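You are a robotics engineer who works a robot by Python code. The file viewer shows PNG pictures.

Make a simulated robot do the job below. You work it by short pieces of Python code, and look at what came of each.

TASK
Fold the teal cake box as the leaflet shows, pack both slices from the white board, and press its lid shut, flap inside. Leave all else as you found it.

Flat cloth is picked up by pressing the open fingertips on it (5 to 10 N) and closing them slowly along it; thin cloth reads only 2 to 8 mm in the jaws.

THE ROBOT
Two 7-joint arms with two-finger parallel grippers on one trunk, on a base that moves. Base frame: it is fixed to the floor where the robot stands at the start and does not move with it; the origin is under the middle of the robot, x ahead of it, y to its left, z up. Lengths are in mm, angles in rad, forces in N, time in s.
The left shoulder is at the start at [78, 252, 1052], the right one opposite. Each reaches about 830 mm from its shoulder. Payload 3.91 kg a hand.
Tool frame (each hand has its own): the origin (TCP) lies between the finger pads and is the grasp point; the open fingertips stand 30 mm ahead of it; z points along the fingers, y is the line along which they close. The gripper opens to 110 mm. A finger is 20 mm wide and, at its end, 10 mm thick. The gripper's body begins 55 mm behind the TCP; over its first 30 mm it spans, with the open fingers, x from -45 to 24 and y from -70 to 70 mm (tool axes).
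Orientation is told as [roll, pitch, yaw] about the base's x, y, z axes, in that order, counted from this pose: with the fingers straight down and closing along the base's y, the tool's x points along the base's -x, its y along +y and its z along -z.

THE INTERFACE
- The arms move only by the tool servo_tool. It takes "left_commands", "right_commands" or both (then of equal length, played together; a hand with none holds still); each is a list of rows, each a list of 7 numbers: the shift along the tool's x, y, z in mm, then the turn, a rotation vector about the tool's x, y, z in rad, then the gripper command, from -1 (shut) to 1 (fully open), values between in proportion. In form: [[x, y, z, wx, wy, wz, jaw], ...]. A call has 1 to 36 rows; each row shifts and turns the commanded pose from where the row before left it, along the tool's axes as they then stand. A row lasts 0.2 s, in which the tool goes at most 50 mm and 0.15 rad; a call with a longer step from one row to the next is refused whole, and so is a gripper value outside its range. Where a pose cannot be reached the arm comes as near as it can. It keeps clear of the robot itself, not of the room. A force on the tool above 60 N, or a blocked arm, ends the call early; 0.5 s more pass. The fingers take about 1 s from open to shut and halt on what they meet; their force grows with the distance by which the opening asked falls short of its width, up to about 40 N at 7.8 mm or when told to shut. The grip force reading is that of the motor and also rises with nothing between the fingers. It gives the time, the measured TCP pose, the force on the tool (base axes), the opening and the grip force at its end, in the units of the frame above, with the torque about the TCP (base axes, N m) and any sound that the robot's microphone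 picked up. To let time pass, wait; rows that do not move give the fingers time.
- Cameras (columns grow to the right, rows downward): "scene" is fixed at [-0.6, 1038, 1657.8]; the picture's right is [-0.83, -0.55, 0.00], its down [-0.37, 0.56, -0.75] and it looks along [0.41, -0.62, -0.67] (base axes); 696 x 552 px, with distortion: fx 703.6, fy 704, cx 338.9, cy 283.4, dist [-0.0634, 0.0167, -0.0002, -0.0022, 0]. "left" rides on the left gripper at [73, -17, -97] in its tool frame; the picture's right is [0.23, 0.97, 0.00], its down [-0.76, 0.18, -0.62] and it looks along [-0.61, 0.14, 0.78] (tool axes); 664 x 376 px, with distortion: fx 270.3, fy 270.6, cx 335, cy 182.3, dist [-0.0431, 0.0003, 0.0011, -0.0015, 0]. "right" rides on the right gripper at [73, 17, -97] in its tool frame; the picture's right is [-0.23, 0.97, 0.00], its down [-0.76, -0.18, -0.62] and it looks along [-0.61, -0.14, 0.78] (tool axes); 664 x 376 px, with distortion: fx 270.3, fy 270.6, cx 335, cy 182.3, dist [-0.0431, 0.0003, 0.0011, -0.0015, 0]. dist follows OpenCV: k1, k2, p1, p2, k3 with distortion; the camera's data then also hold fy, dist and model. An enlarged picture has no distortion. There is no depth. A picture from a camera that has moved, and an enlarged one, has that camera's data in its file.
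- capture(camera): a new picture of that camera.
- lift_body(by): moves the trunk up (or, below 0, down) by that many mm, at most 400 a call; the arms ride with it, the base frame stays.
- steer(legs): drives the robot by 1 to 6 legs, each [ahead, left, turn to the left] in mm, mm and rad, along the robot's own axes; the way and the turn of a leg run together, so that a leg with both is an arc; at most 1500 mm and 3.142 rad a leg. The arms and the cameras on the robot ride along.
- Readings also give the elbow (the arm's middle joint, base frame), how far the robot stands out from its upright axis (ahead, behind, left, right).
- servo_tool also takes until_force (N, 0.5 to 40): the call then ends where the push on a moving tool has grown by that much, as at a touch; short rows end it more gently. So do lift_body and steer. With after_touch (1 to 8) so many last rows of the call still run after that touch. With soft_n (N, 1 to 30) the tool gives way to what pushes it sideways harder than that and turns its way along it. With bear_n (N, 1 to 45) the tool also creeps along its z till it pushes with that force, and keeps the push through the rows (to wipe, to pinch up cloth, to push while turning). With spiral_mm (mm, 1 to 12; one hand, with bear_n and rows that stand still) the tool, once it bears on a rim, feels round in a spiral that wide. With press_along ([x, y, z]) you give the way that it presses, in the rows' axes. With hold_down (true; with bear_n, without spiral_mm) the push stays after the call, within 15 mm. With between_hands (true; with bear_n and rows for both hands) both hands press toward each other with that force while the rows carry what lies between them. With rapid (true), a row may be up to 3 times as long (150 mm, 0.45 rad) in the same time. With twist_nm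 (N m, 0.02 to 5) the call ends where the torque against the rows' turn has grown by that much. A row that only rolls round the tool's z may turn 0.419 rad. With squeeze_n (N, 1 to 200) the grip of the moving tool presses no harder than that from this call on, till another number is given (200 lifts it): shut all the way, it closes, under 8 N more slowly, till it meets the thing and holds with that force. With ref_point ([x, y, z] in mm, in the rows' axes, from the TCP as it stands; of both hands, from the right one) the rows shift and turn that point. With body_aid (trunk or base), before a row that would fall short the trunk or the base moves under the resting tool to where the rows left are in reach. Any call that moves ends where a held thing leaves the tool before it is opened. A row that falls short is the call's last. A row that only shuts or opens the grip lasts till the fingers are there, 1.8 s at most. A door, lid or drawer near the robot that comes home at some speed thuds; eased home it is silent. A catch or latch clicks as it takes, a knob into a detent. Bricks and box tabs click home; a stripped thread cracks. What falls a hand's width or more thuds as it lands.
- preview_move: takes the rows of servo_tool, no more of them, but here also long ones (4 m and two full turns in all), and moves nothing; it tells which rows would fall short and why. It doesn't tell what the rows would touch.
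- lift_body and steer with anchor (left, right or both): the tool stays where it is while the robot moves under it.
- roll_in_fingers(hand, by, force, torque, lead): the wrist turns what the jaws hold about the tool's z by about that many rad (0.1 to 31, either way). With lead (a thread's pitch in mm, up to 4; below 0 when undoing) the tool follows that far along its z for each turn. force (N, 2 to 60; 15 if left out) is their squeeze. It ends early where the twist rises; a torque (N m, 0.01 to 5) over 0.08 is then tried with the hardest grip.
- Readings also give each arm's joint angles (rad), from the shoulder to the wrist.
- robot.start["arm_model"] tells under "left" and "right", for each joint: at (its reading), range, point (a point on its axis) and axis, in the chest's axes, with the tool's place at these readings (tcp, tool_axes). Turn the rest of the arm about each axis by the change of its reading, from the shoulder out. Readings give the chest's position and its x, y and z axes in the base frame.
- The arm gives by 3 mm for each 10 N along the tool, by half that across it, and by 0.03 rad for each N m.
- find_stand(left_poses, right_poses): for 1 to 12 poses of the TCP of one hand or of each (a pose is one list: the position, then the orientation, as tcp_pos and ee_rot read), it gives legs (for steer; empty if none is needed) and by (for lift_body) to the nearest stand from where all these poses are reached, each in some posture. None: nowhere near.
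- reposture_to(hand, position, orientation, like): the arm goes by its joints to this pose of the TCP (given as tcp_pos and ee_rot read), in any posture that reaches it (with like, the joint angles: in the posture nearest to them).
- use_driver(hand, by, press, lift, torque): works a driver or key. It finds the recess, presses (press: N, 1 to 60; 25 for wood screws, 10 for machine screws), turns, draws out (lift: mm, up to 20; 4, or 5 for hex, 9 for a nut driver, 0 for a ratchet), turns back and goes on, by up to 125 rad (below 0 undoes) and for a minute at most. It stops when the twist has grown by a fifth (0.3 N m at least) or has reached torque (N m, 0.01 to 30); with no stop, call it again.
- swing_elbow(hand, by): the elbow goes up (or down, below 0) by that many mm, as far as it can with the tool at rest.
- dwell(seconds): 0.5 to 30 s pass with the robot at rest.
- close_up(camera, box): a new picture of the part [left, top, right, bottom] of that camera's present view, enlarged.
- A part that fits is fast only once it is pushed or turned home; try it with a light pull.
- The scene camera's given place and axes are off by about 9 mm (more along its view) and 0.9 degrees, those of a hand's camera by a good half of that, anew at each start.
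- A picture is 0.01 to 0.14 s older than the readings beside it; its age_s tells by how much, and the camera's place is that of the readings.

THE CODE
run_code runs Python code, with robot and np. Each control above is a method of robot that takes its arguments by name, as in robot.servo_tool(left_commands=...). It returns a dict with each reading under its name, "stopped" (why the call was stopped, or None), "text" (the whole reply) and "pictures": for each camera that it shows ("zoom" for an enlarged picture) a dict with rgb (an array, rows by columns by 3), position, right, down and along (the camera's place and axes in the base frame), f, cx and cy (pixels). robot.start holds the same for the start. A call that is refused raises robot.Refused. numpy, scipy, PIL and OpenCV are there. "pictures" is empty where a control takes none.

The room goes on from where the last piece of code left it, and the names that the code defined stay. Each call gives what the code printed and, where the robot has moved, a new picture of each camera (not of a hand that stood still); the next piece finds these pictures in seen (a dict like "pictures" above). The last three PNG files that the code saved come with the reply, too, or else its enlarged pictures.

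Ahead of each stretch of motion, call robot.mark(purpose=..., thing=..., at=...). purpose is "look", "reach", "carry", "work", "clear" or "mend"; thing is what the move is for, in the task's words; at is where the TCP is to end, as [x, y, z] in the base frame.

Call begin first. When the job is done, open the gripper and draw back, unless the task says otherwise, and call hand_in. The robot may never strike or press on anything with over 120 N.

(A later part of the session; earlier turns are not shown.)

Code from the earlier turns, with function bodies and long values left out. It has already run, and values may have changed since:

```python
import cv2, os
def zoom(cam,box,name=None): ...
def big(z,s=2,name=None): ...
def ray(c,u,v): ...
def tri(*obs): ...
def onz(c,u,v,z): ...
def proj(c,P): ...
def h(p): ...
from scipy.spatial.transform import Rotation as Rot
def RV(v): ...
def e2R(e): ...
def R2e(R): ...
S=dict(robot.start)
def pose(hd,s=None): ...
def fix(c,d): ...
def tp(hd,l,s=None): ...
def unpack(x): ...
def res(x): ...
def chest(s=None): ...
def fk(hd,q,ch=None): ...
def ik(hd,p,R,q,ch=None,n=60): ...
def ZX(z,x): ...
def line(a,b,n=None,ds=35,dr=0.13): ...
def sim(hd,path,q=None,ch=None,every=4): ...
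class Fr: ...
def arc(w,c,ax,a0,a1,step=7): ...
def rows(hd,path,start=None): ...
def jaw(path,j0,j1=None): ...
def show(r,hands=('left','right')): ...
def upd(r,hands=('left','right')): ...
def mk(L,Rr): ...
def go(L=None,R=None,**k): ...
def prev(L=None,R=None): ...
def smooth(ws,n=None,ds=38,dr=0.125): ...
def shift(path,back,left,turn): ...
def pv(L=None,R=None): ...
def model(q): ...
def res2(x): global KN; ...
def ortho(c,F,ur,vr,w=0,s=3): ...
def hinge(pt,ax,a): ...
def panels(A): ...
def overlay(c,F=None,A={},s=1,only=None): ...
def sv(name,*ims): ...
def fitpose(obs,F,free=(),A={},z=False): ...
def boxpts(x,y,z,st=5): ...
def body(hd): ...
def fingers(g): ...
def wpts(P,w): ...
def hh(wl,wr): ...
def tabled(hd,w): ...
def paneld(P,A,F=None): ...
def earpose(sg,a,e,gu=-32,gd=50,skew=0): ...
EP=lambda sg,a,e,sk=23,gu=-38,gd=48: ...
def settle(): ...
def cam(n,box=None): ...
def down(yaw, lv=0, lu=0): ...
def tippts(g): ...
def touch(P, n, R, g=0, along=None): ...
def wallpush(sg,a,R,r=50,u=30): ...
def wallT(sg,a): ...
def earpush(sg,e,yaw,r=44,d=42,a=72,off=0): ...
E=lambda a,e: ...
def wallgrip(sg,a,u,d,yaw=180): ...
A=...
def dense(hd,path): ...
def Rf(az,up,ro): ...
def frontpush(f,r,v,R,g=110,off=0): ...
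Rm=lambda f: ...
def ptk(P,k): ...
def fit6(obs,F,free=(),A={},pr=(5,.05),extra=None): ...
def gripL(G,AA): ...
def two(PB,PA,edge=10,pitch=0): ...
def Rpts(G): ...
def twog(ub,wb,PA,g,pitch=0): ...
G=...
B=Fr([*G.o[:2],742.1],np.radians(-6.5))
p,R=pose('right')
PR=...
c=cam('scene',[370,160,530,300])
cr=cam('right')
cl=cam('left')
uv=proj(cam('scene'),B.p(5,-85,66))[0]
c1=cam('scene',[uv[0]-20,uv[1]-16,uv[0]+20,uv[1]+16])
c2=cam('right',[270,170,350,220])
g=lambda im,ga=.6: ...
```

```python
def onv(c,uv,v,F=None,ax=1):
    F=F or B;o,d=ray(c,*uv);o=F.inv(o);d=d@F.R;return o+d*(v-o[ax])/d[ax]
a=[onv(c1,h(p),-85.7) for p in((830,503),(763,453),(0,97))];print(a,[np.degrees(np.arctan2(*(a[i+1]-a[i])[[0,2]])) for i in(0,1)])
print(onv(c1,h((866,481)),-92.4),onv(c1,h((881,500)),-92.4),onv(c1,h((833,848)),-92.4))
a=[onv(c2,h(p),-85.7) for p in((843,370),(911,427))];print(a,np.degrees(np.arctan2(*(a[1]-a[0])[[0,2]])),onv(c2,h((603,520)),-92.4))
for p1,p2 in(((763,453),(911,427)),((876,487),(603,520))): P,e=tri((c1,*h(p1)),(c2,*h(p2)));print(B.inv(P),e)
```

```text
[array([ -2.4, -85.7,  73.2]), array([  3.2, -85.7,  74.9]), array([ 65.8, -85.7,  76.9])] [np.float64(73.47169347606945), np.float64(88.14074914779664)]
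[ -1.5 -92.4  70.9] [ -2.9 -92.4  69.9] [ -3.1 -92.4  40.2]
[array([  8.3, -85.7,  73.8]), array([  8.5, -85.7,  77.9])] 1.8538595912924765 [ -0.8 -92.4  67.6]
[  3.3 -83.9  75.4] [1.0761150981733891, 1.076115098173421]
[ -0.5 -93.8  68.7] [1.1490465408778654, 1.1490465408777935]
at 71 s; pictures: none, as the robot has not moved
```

```python
def strad(phi,near,r=42,v=45,dz=0,hw=68.3):
    f=np.radians(phi);far=5.5+r*np.cos(f)+1.4*np.sin(f);w=hw-r*np.sin(f)+1.4*np.cos(f)
    return (*B.w([(far+near)/2,v,w+30+dz],down(90)),far-near)
pl=pose('left')
P1=[(*pl,20)]*2
s0=strad(-8,-7,dz=12)
P2=smooth([pl,(pl[0]+[0,0,50],pl[1]),B.w([108,90,116],down(165)),B.w([60,65,124],down(122)),s0[:2]])
P2=[(*w,20+34*float(np.clip((i-3)/6,0,1))) for i,w in enumerate(P2)]
P3=[strad(*a) for a in((-8,-7),(0,-7),(12,-7),(24,-6),(35,-5),(45,-4.5),(54,-4),(62,-3.5),(75,-3),(90,-3))]
A.update(s1=70,s2=13)
print(len(P2),pv(L=P1+P2+P3),[round(hh(w,pose('right'))) for w in P2+P3],[round(min(paneld(wpts(fingers(w[2]),w),A).values())) for w in P2])
robot.mark(purpose='reach',thing='inner front wall of the teal cake box',at=[float(a) for a in s0[0]])
r=go(L=P1+P2);settle()
c=cam('scene',[340,160,530,310]);cr=cam('right');cl=cam('left')
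sv('a.png',overlay(c,A=A,s=2));sv('b.png',overlay(cl,A=A,s=2),overlay(cr,A=A,s=2));Rpts(B)
```

```text
15 every row is in reach [103, 108, 107, 103, 102, 97, 87, 76, 65, 57, 53, 51, 48, 46, 46, 45, 45, 45, 45, 42, 39, 36, 34, 31, 30] [10, 10, 18, 20, 15, 15, 17, 18, 20, 19, 18, 17, 16, 15, 14]
t 76.0 stopped None {'right_still pressing with': 15, "left joints allow a turn about the tool's z of": [2.618, -3.316]}
  left [458.9, 35.6, 858.0] box [ 18.6  43.7 115.9] F [-0.4, -0.2, -0.9] T [-0.01, 0.0, 0.01] w 54.6 0.1 q [1.93, 0.34, -1.3, 1.57, -1.77, 1.76, -0.35] el [363.8, 325.8, 994.6]
  right [416.2, -68.6, 803.6] box [-12.1 -64.6  61.5] F [-3.7, 0.0, 15.5] T [0.61, -0.51, 0.14] w 80.2 3.0 q [0.86, 0.32, -1.04, 1.98, -1.02, -1.06, 1.74] el [44.9, -298.0, 748.4]
  err left [-1.5 -1.1 -1.6] 0.017
B top [ 17.1 -31.8  88.5] B bot [ 17.2 -23.1  70.6] A top [  20.8 -103.8   53.4] A bot [ 20.8 -95.1  35.4]
at 76 s; pictures: scene, left, a.png, b.png
```

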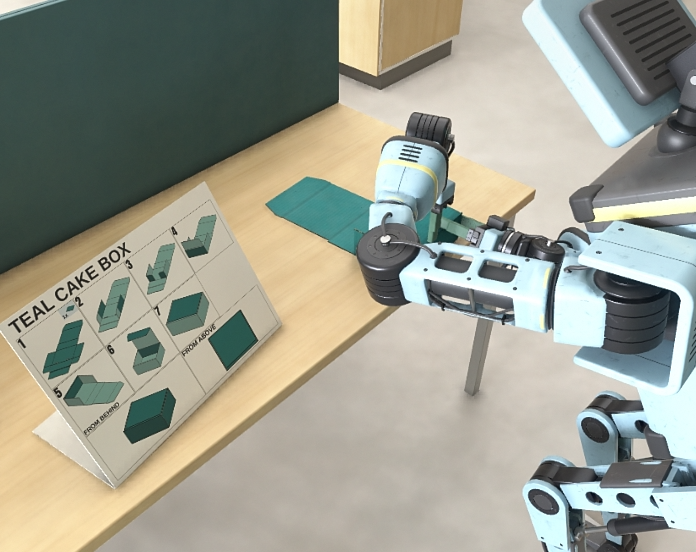

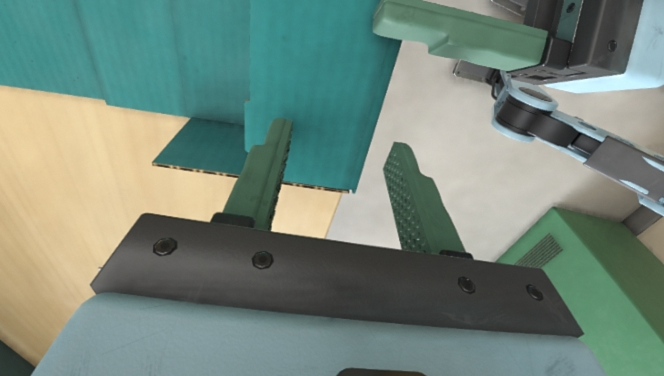

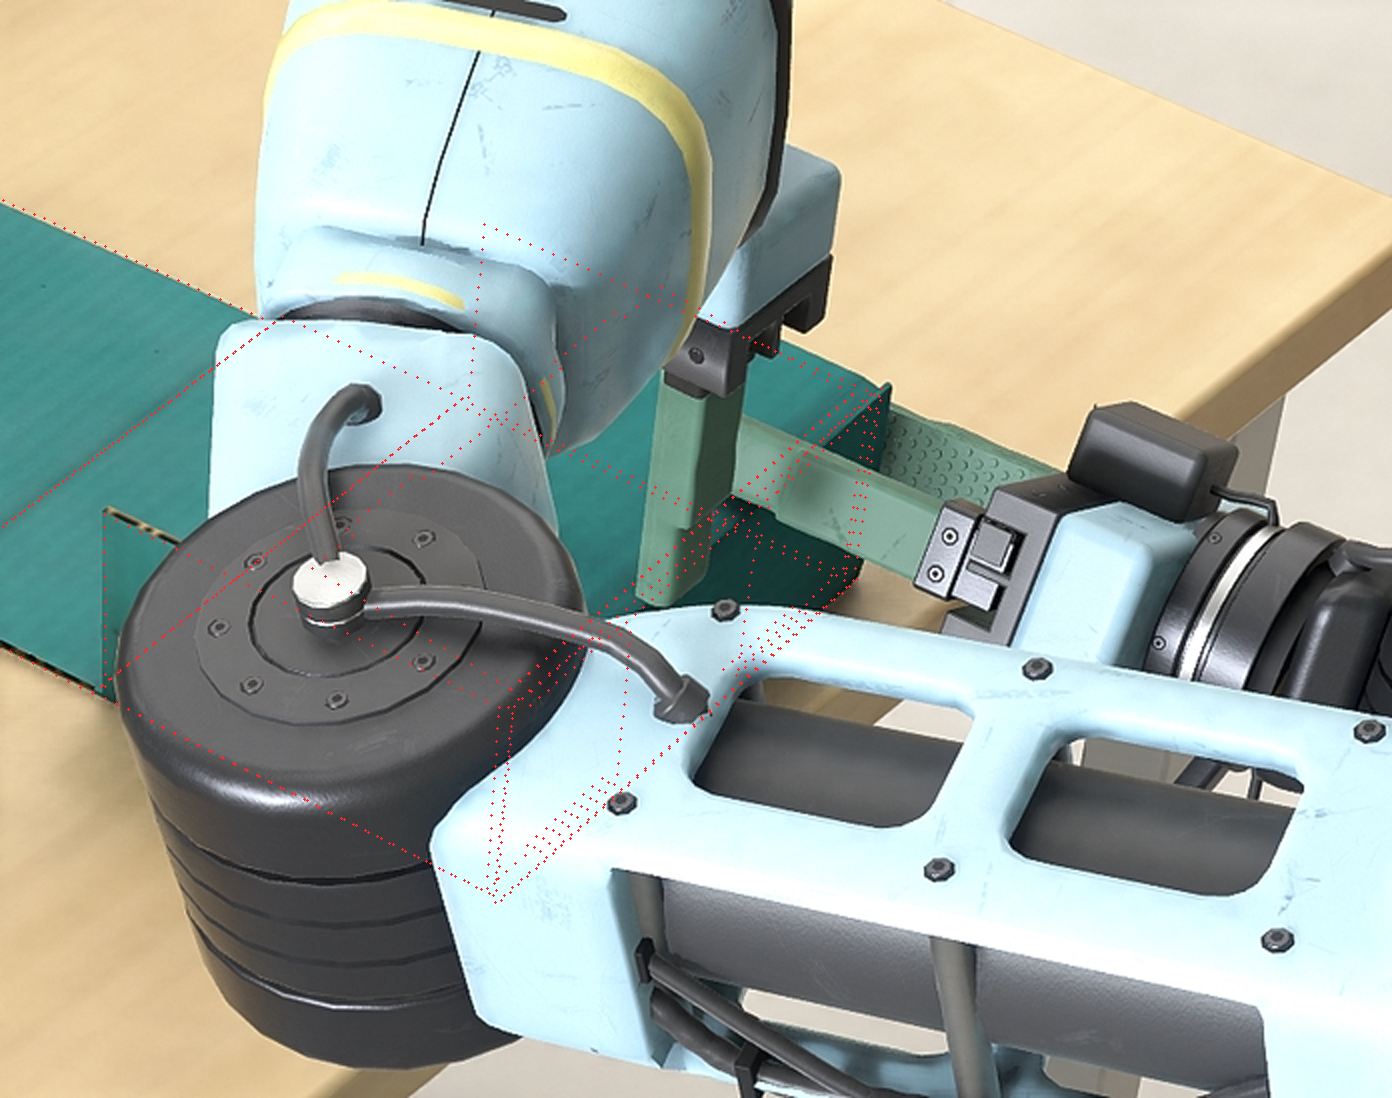

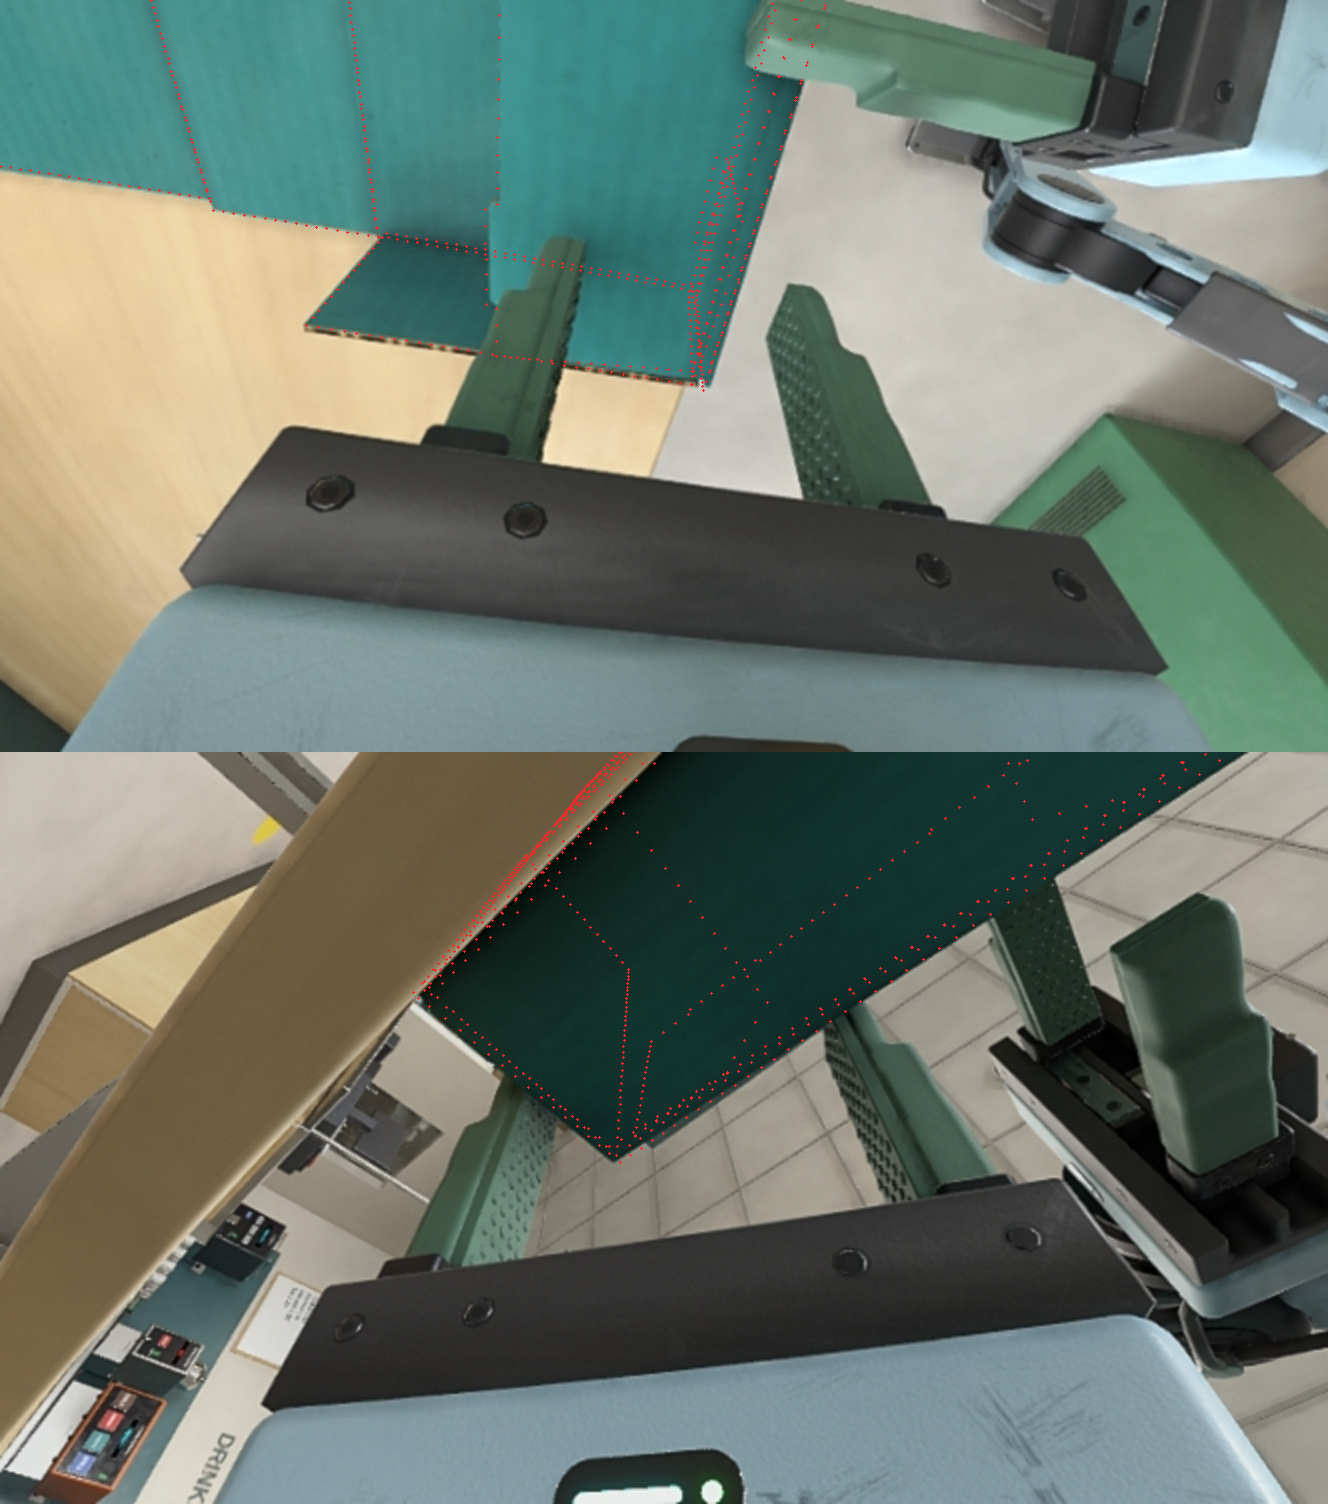

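```python
P3=[strad(*a) for a in((-12,-8),(-3,-8),(6,-8),(15,-8),(25,-7),(35,-6),(44,-5),(52,-4.5),(59,-4),(59,-4),(59,-4))]
robot.mark(purpose='work',thing='inner front wall of the teal cake box',at=[float(a) for a in strad(90,-3)[0]])
r=go(L=P3);settle();A.update(s1=86,s2=62)
cr=cam('right');cl=cam('left',[180,0,520,250])
sv('b.png',overlay(cl,A=A,s=2),overlay(cr,A=A,s=2));Rpts(B)
```

```text
t 78.3 stopped None {'left_mean force': [2.19, -0.26, 3.14], 'right_mean force': [-0.73, -1.02, 14.71], 'right_still pressing with': 15, "left joints allow a turn about the tool's z of": [2.618, -3.491]}
  left [452.8, 37.8, 807.8] box [12.3 45.2 65.7] F [2.6, -0.2, 2.1] T [0.01, -0.07, -0.02] w 31.4 1.4 q [1.86, 0.35, -1.35, 1.59, -1.85, 1.68, -0.33] el [359.3, 327.5, 966.3]
  right [418.5, -69.6, 801.4] box [ -9.7 -65.4  59.3] F [-0.6, -0.5, 14.2] T [0.49, -0.23, -0.04] w 80.4 4.0 q [0.86, 0.32, -1.04, 1.98, -1.02, -1.07, 1.74] el [48.5, -294.7, 745.2]
  err left [0.1 0.2 2.7] 0.009
B top [ 18.3 -31.5  85.8] B bot [ 18.3 -22.8  67.8] A top [  21.4 -103.8   50.8] A bot [ 21.4 -95.1  32.8]
at 78 s; pictures: scene, left, b.png
```

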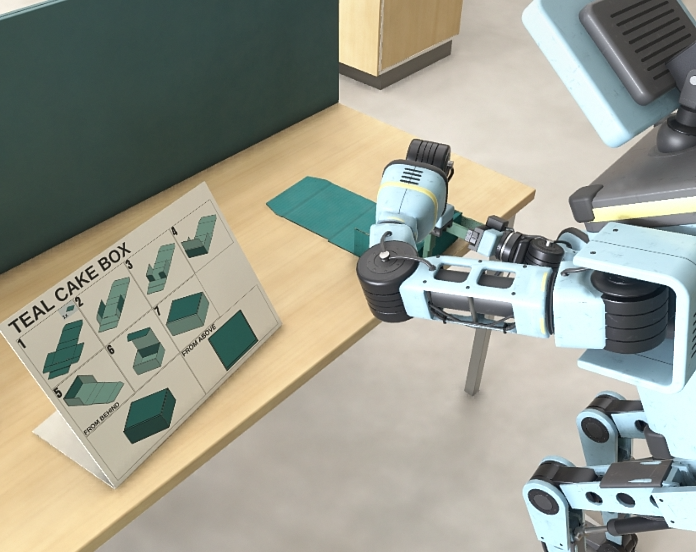

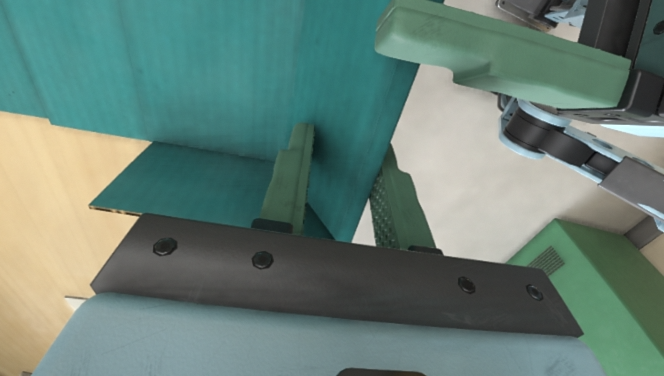

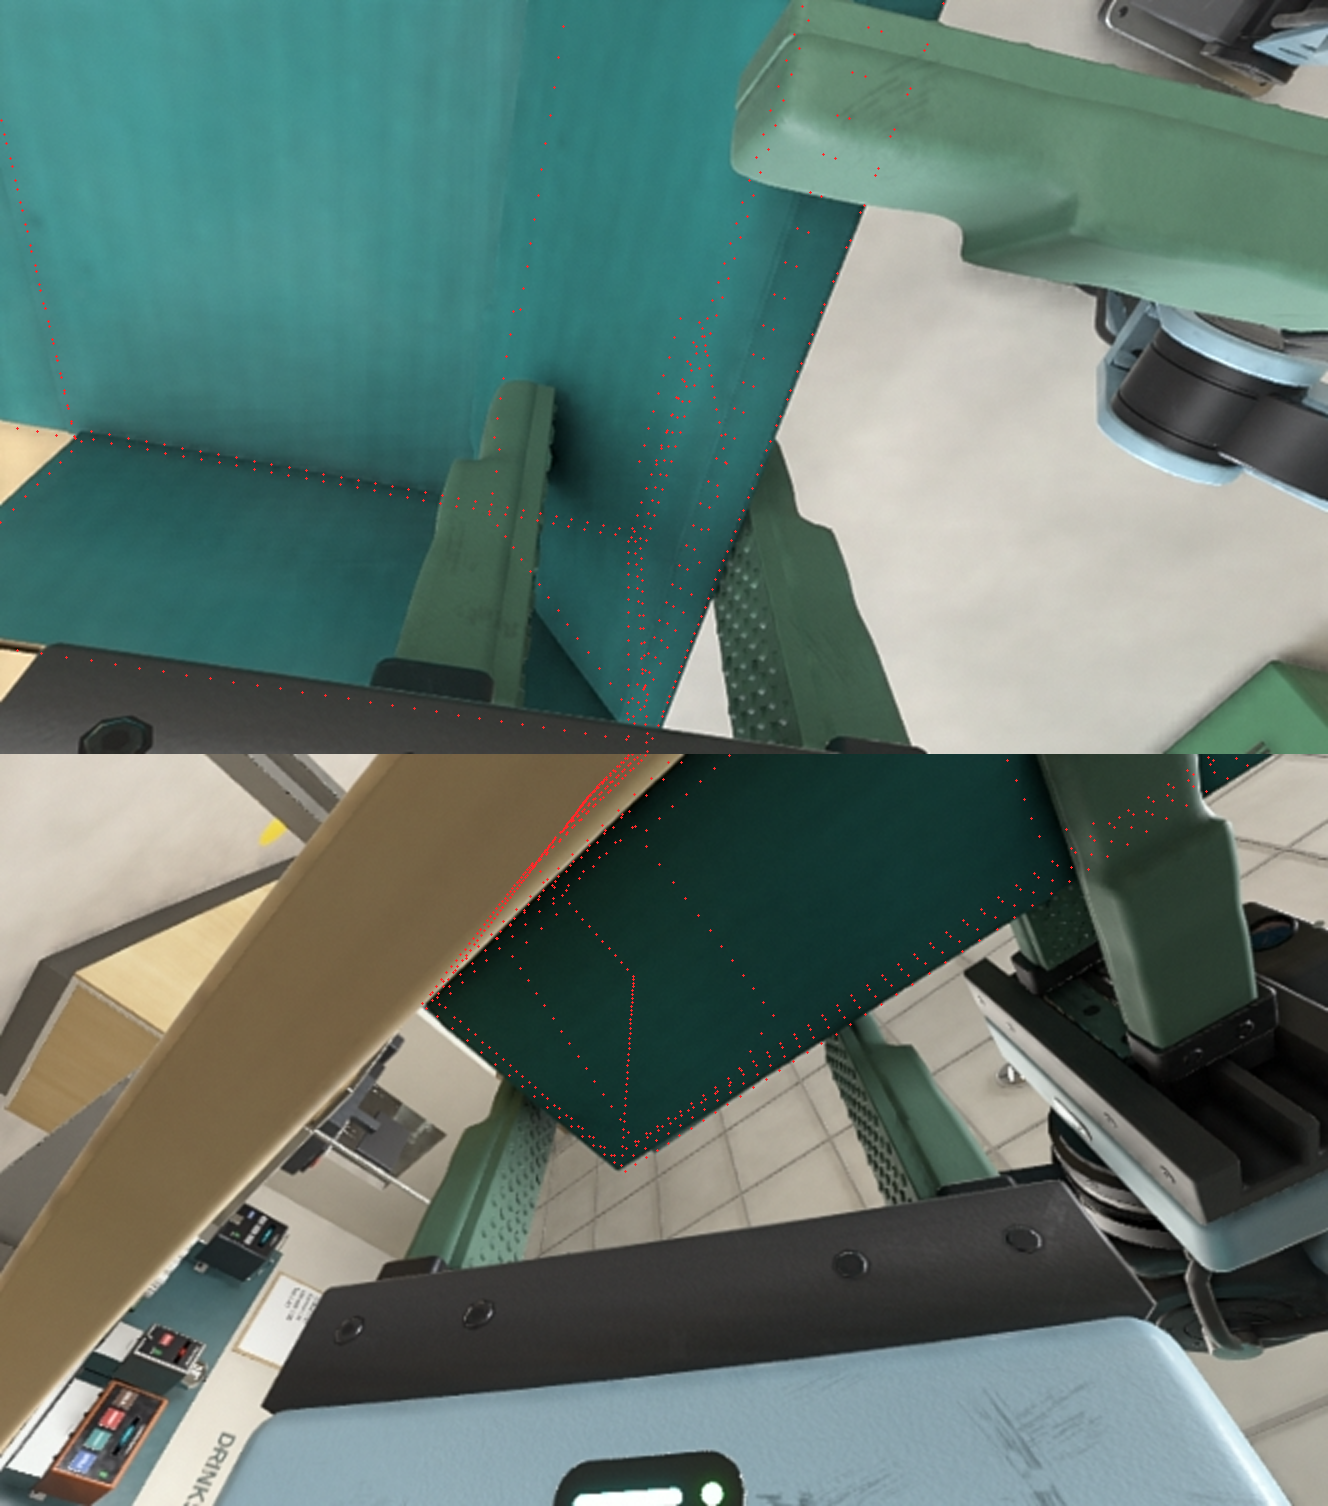

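```python
p,R=pose('right')
r=go(R=[(p,R,80)]*4,bear_n=4,press_along=[float(a) for a in R.T@[0,0,-1]],hold_down=True);settle()
P4=[strad(a,n,hw=hw) for a,n,hw in((63,-3.5,68.3),(70,-3.2,68.3),(77,-3,69.5),(84,-3,70.5),(90,-3,71))]
P4+=[(*P4[-1][:2],0)]*5
r=go(L=P4,squeeze_n=25);settle();A.update(s1=80,s2=100);print(r['text'][-400:])
cr=cam('right');cl=cam('left',[180,0,520,250])
sv('b.png',overlay(cl,A=A,s=2,only=('sL','base')),overlay(cr,A=A,s=2));Rpts(B)
```

```text
t 79.5 stopped None {'left_mean force': [1.26, -0.42, 3.14], 'right_mean force': [-0.01, 0.17, 7.4], 'right_still pressing with': 4, "right joints allow a turn about the tool's z of": [1.745, -5.934]}
  left [452.8, 37.8, 807.4] box [12.3 45.2 65.3] F [0.6, 0.0, 3.2] T [-0.03, -0.06, -0.01] w 31.3 0.9 q [1.86, 0.36, -1.35, 1.59, -1.85, 1.68, -0.33] el [359.3, 327.5, 966.3]
  right [417.4, -69.2, 802.0] box [-10.8 -65.1  59.9] F [0.0, 1.2, 5.4] T [0.2, -0.07, 0.03] w 80.1 1.5 q [0.87, 0.32, -1.04, 1.99, -1.0, -1.07, 1.7] el [47.3, -300.6, 744.6]
  err right [-0.8 -0.7  1.1] 0.018
t 81.6 stopped None {'left_mean force': [7.87, -0.18, 8.33], 'right_mean force': [-2.84, -0.29, 3.99], 'right_still pressing with': 4, "left joints allow a turn about the tool's z of": [2.618, -3.491]}
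  left [444.6, 39.0, 802.3] box [ 4.  45.5 60.2] F [7.7, 0.5, 8.5] T [0.03, -0.63, 0.29] w 18.8 22.3 q [1.84, 0.36, -1.35, 1.63, -1.86, 1.68, -0.3] el [358.3, 335.0, 964.8]
  right [417.4, -70.2, 803.5] box [-10.7 -66.1  61.4] F [-2.6, 0.0, 3.5] T [0.12, -0.05, 0.12] w 79.8 0.8 q [0.87, 0.32, -1.04, 1.99, -0.99, -1.07, 1.7] el [47.9, -297.0, 743.3]
  err left [2.1 0.2 1.2] 0.021
.318, -1.04, 1.991, -0.991, -1.073, 1.698]
right_elbow: [47.9, -297.0, 743.3]
left joints allow a turn about the tool's z of: [2.618, -3.491]
trunk travel left (down, up): [-314.0, 200.0]
robot x, y, heading: [-80.6, 57.0, -0.162]
stands out: [579.0, 314.0, 412.0, 401.0]
chest position: [-22.9, 49.2, 1062.2]
chest axes: [[0.8293, -0.1377, -0.5416], [0.1638, 0.9865, 0.0], [0.5343, -0.0887, 0.8406]]
B top [ 17.6 -31.9  86.4] B bot [ 17.3 -23.4  68.3] A top [  20.5 -104.1   52.7] A bot [ 20.2 -95.7  34.6]
at 82 s; pictures: scene, left, b.png
```

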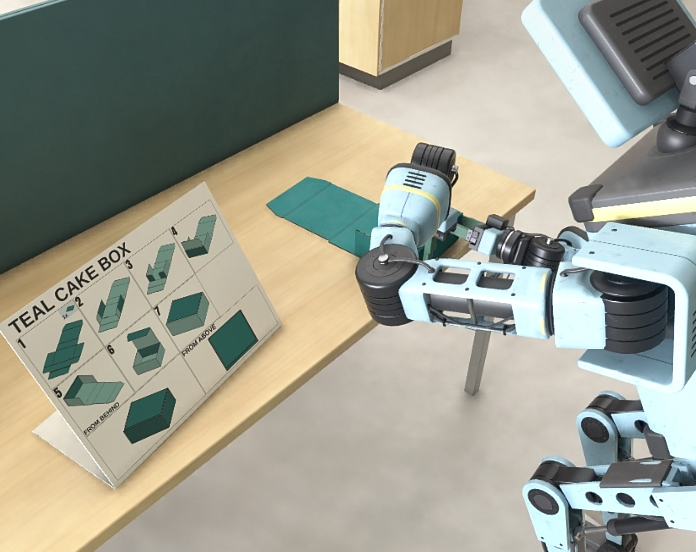

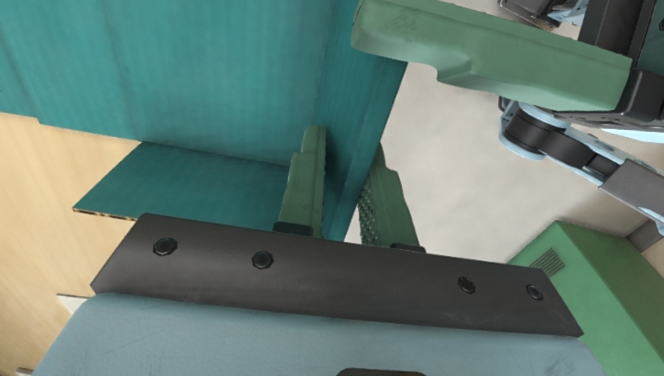

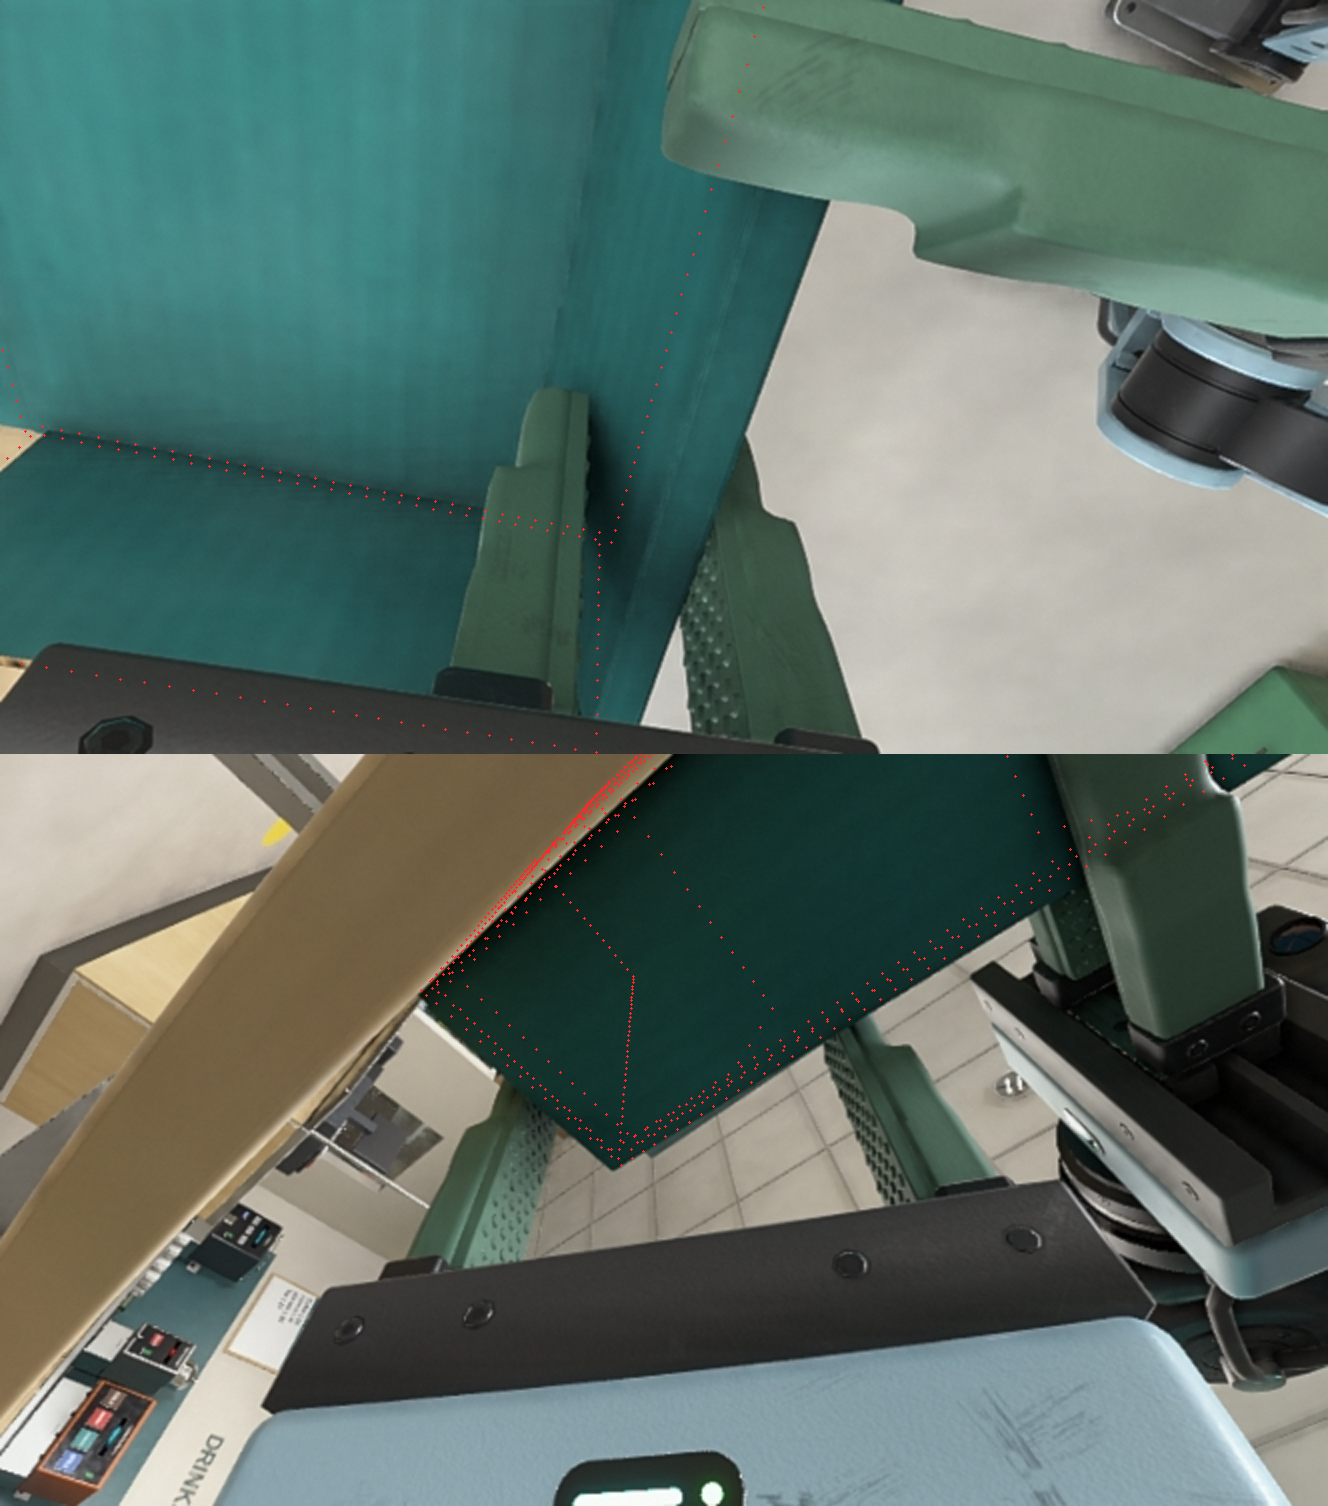

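```python
pl=pose('left');c0=tp('left',[0,0,30])
P=[]
for i in range(1,4):
    w=arc(pl,c0,B.R[:,1],0,-2.2*i/3)[-1];P.append((w[0]+B.R@np.array([0,0,2.6])*i/3,w[1],0))
P+=[P[-1]]*4
r=go(L=P,squeeze_n=25);settle()
cr=cam('right');cl=cam('left',[180,0,520,250])
sv('b.png',g(overlay(cl,A=A,s=2,only=('sL','base'))),g(overlay(cr,A=A,s=2)));Rpts(B);print(np.degrees(Rot.from_matrix(B.R.T@pose('left')[1]@down(90).T).as_rotvec()))
```

```text
t 83.1 stopped None {'left_mean force': [3.97, -0.08, 3.02], 'right_mean force': [-1.95, -0.15, 4.44], 'right_still pressing with': 4, "left joints allow a turn about the tool's z of": [2.618, -3.316]}
  left [441.0, 38.3, 803.1] box [ 0.5 44.4 61. ] F [4.8, -0.3, 3.1] T [-0.06, -0.27, 0.22] w 17.2 22.7 q [1.84, 0.37, -1.36, 1.66, -1.88, 1.68, -0.28] el [355.1, 336.8, 966.8]
  right [417.5, -70.2, 803.9] box [-10.6 -66.1  61.8] F [-0.8, -0.6, 4.1] T [0.2, -0.09, -0.01] w 79.8 0.9 q [0.87, 0.32, -1.04, 1.99, -0.99, -1.07, 1.7] el [49.4, -297.6, 744.8]
  err left [-1.9  0.  -3.5] 0.021
B top [ 17.7 -32.   86.8] B bot [ 17.4 -23.5  68.7] A top [  20.6 -104.3   53. ] A bot [ 20.3 -95.8  34.9]
[ 0.1 -2.2  0.4]
at 83 s; pictures: scene, left, b.png
```

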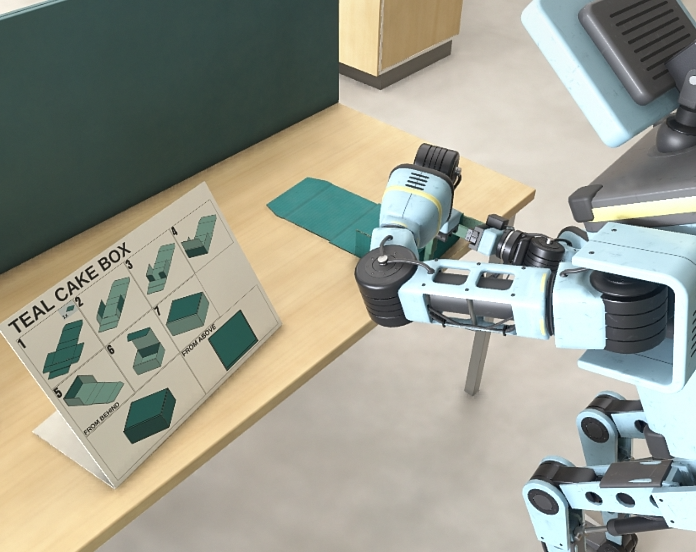

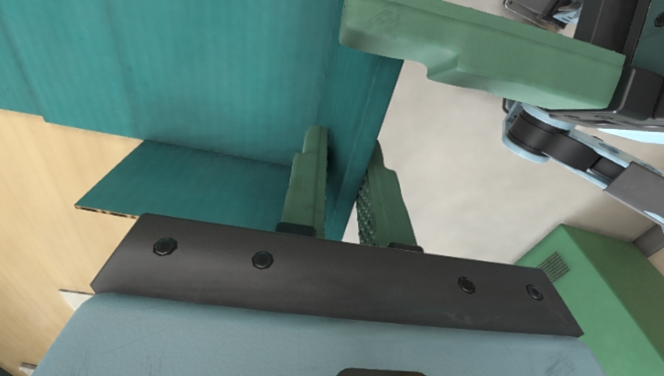

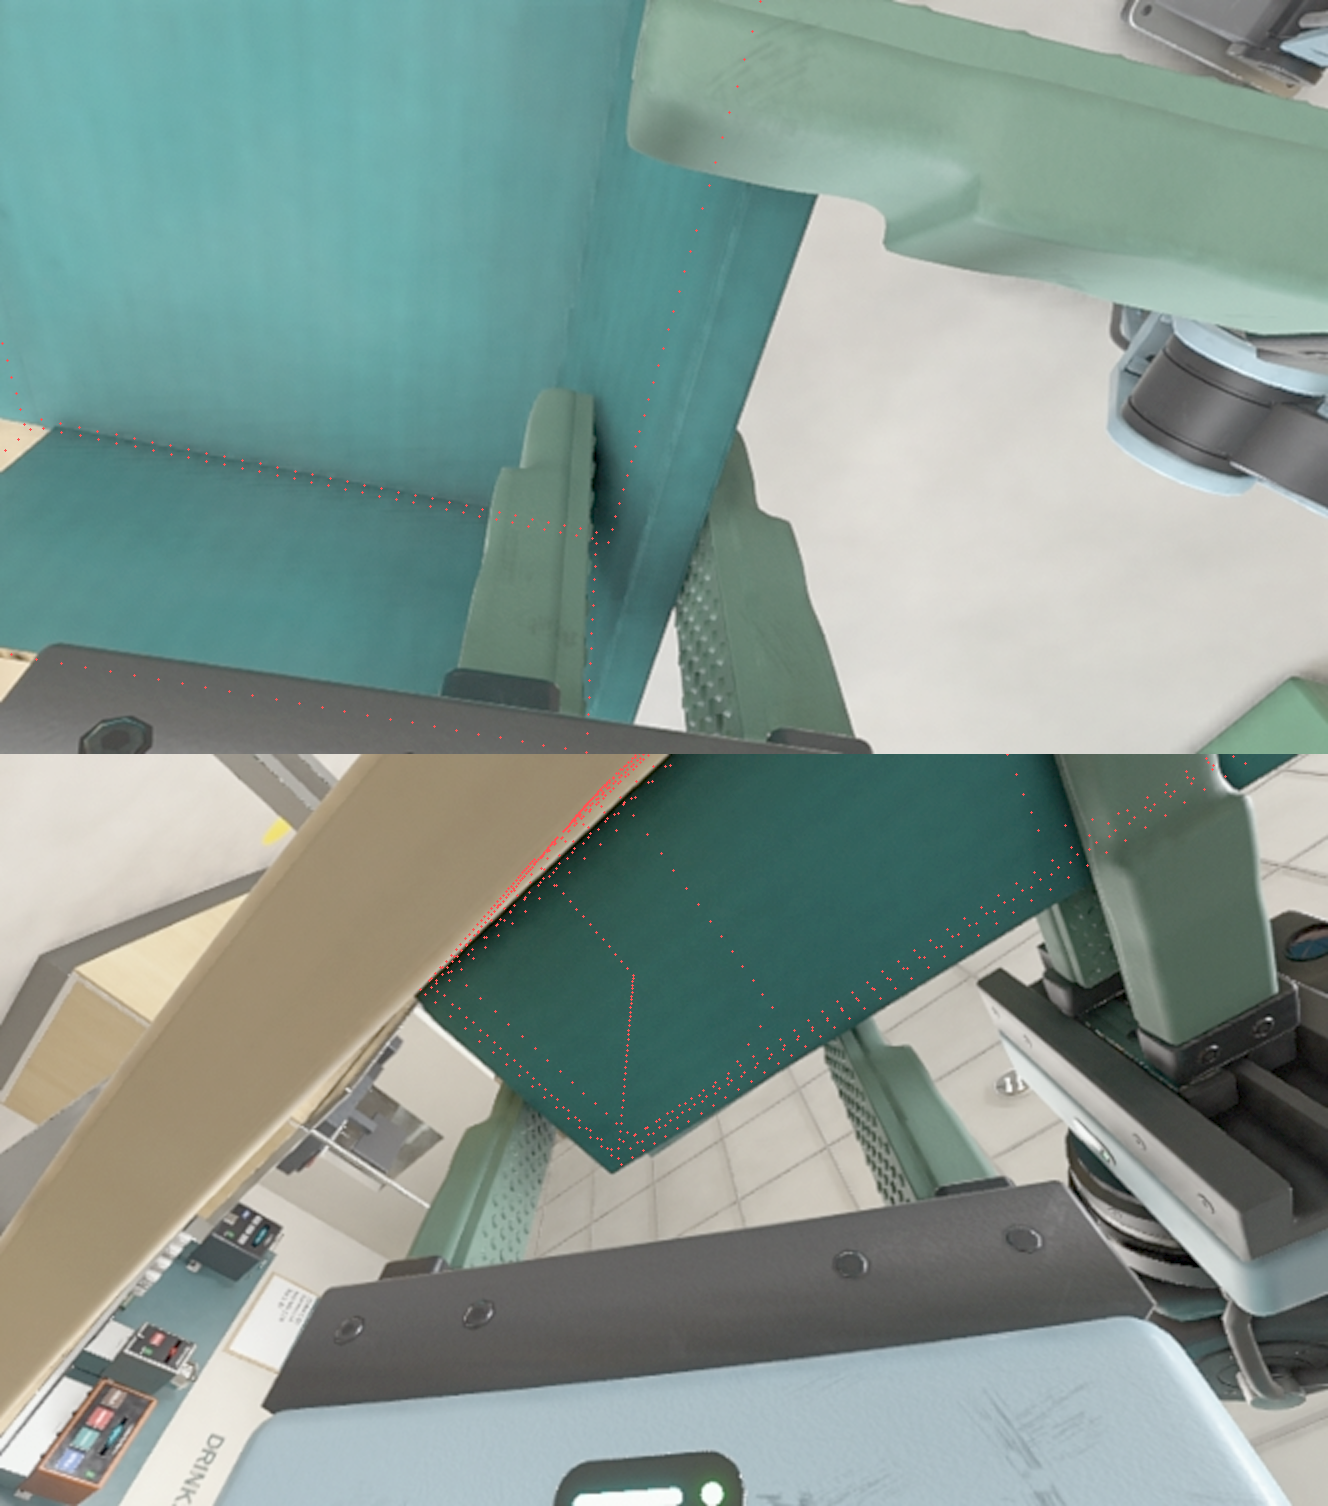

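```python
for nm,uv,w in(('bot',(600,150),2),('bot',(566,370),0),('crease2',(735,230),70),('crease2',(640,560),70),('outer top',(815,197),69),('outer top',(636,720),69),('corner',(55,427),0)): print(nm,onv(cl,h(uv),w,ax=2))
gl=S['left_gripper_width']/2;print([B.inv(tp('left',[0,s*gl,z])) for s in(1,-1) for z in(30,-8)])
z1=cam('left',[290,0,400,130]);z2=cam('left',[270,120,390,250]);z3=cam('scene',[400,195,480,260])
def enh(im):
    l=cv2.cvtColor(im,cv2.COLOR_RGB2LAB);l[...,0]=cv2.createCLAHE(4,(3,3)).apply(l[...,0]);return cv2.cvtColor(l,cv2.COLOR_LAB2RGB)
sv('a.png',enh(big(z1)),enh(big(z2)));sv('b.png',enh(big(z3)))
```

```text
bot [19.8  2.6  2. ]
bot [17.9 47.6  0. ]
crease2 [ 3.2 -6.5 70. ]
crease2 [ 2.1 41.3 70. ]
outer top [ -4.3 -11.5  69. ]
outer top [-6.2 77.6 69. ]
corner [133.4  90.8   0. ]
[array([-5.9, 45.2, 30.8]), array([-7.3, 45.1, 68.8]), array([11.3, 45.3, 31.5]), array([ 9.9, 45.3, 69.4])]
at 83 s; pictures: a.png, b.png
```

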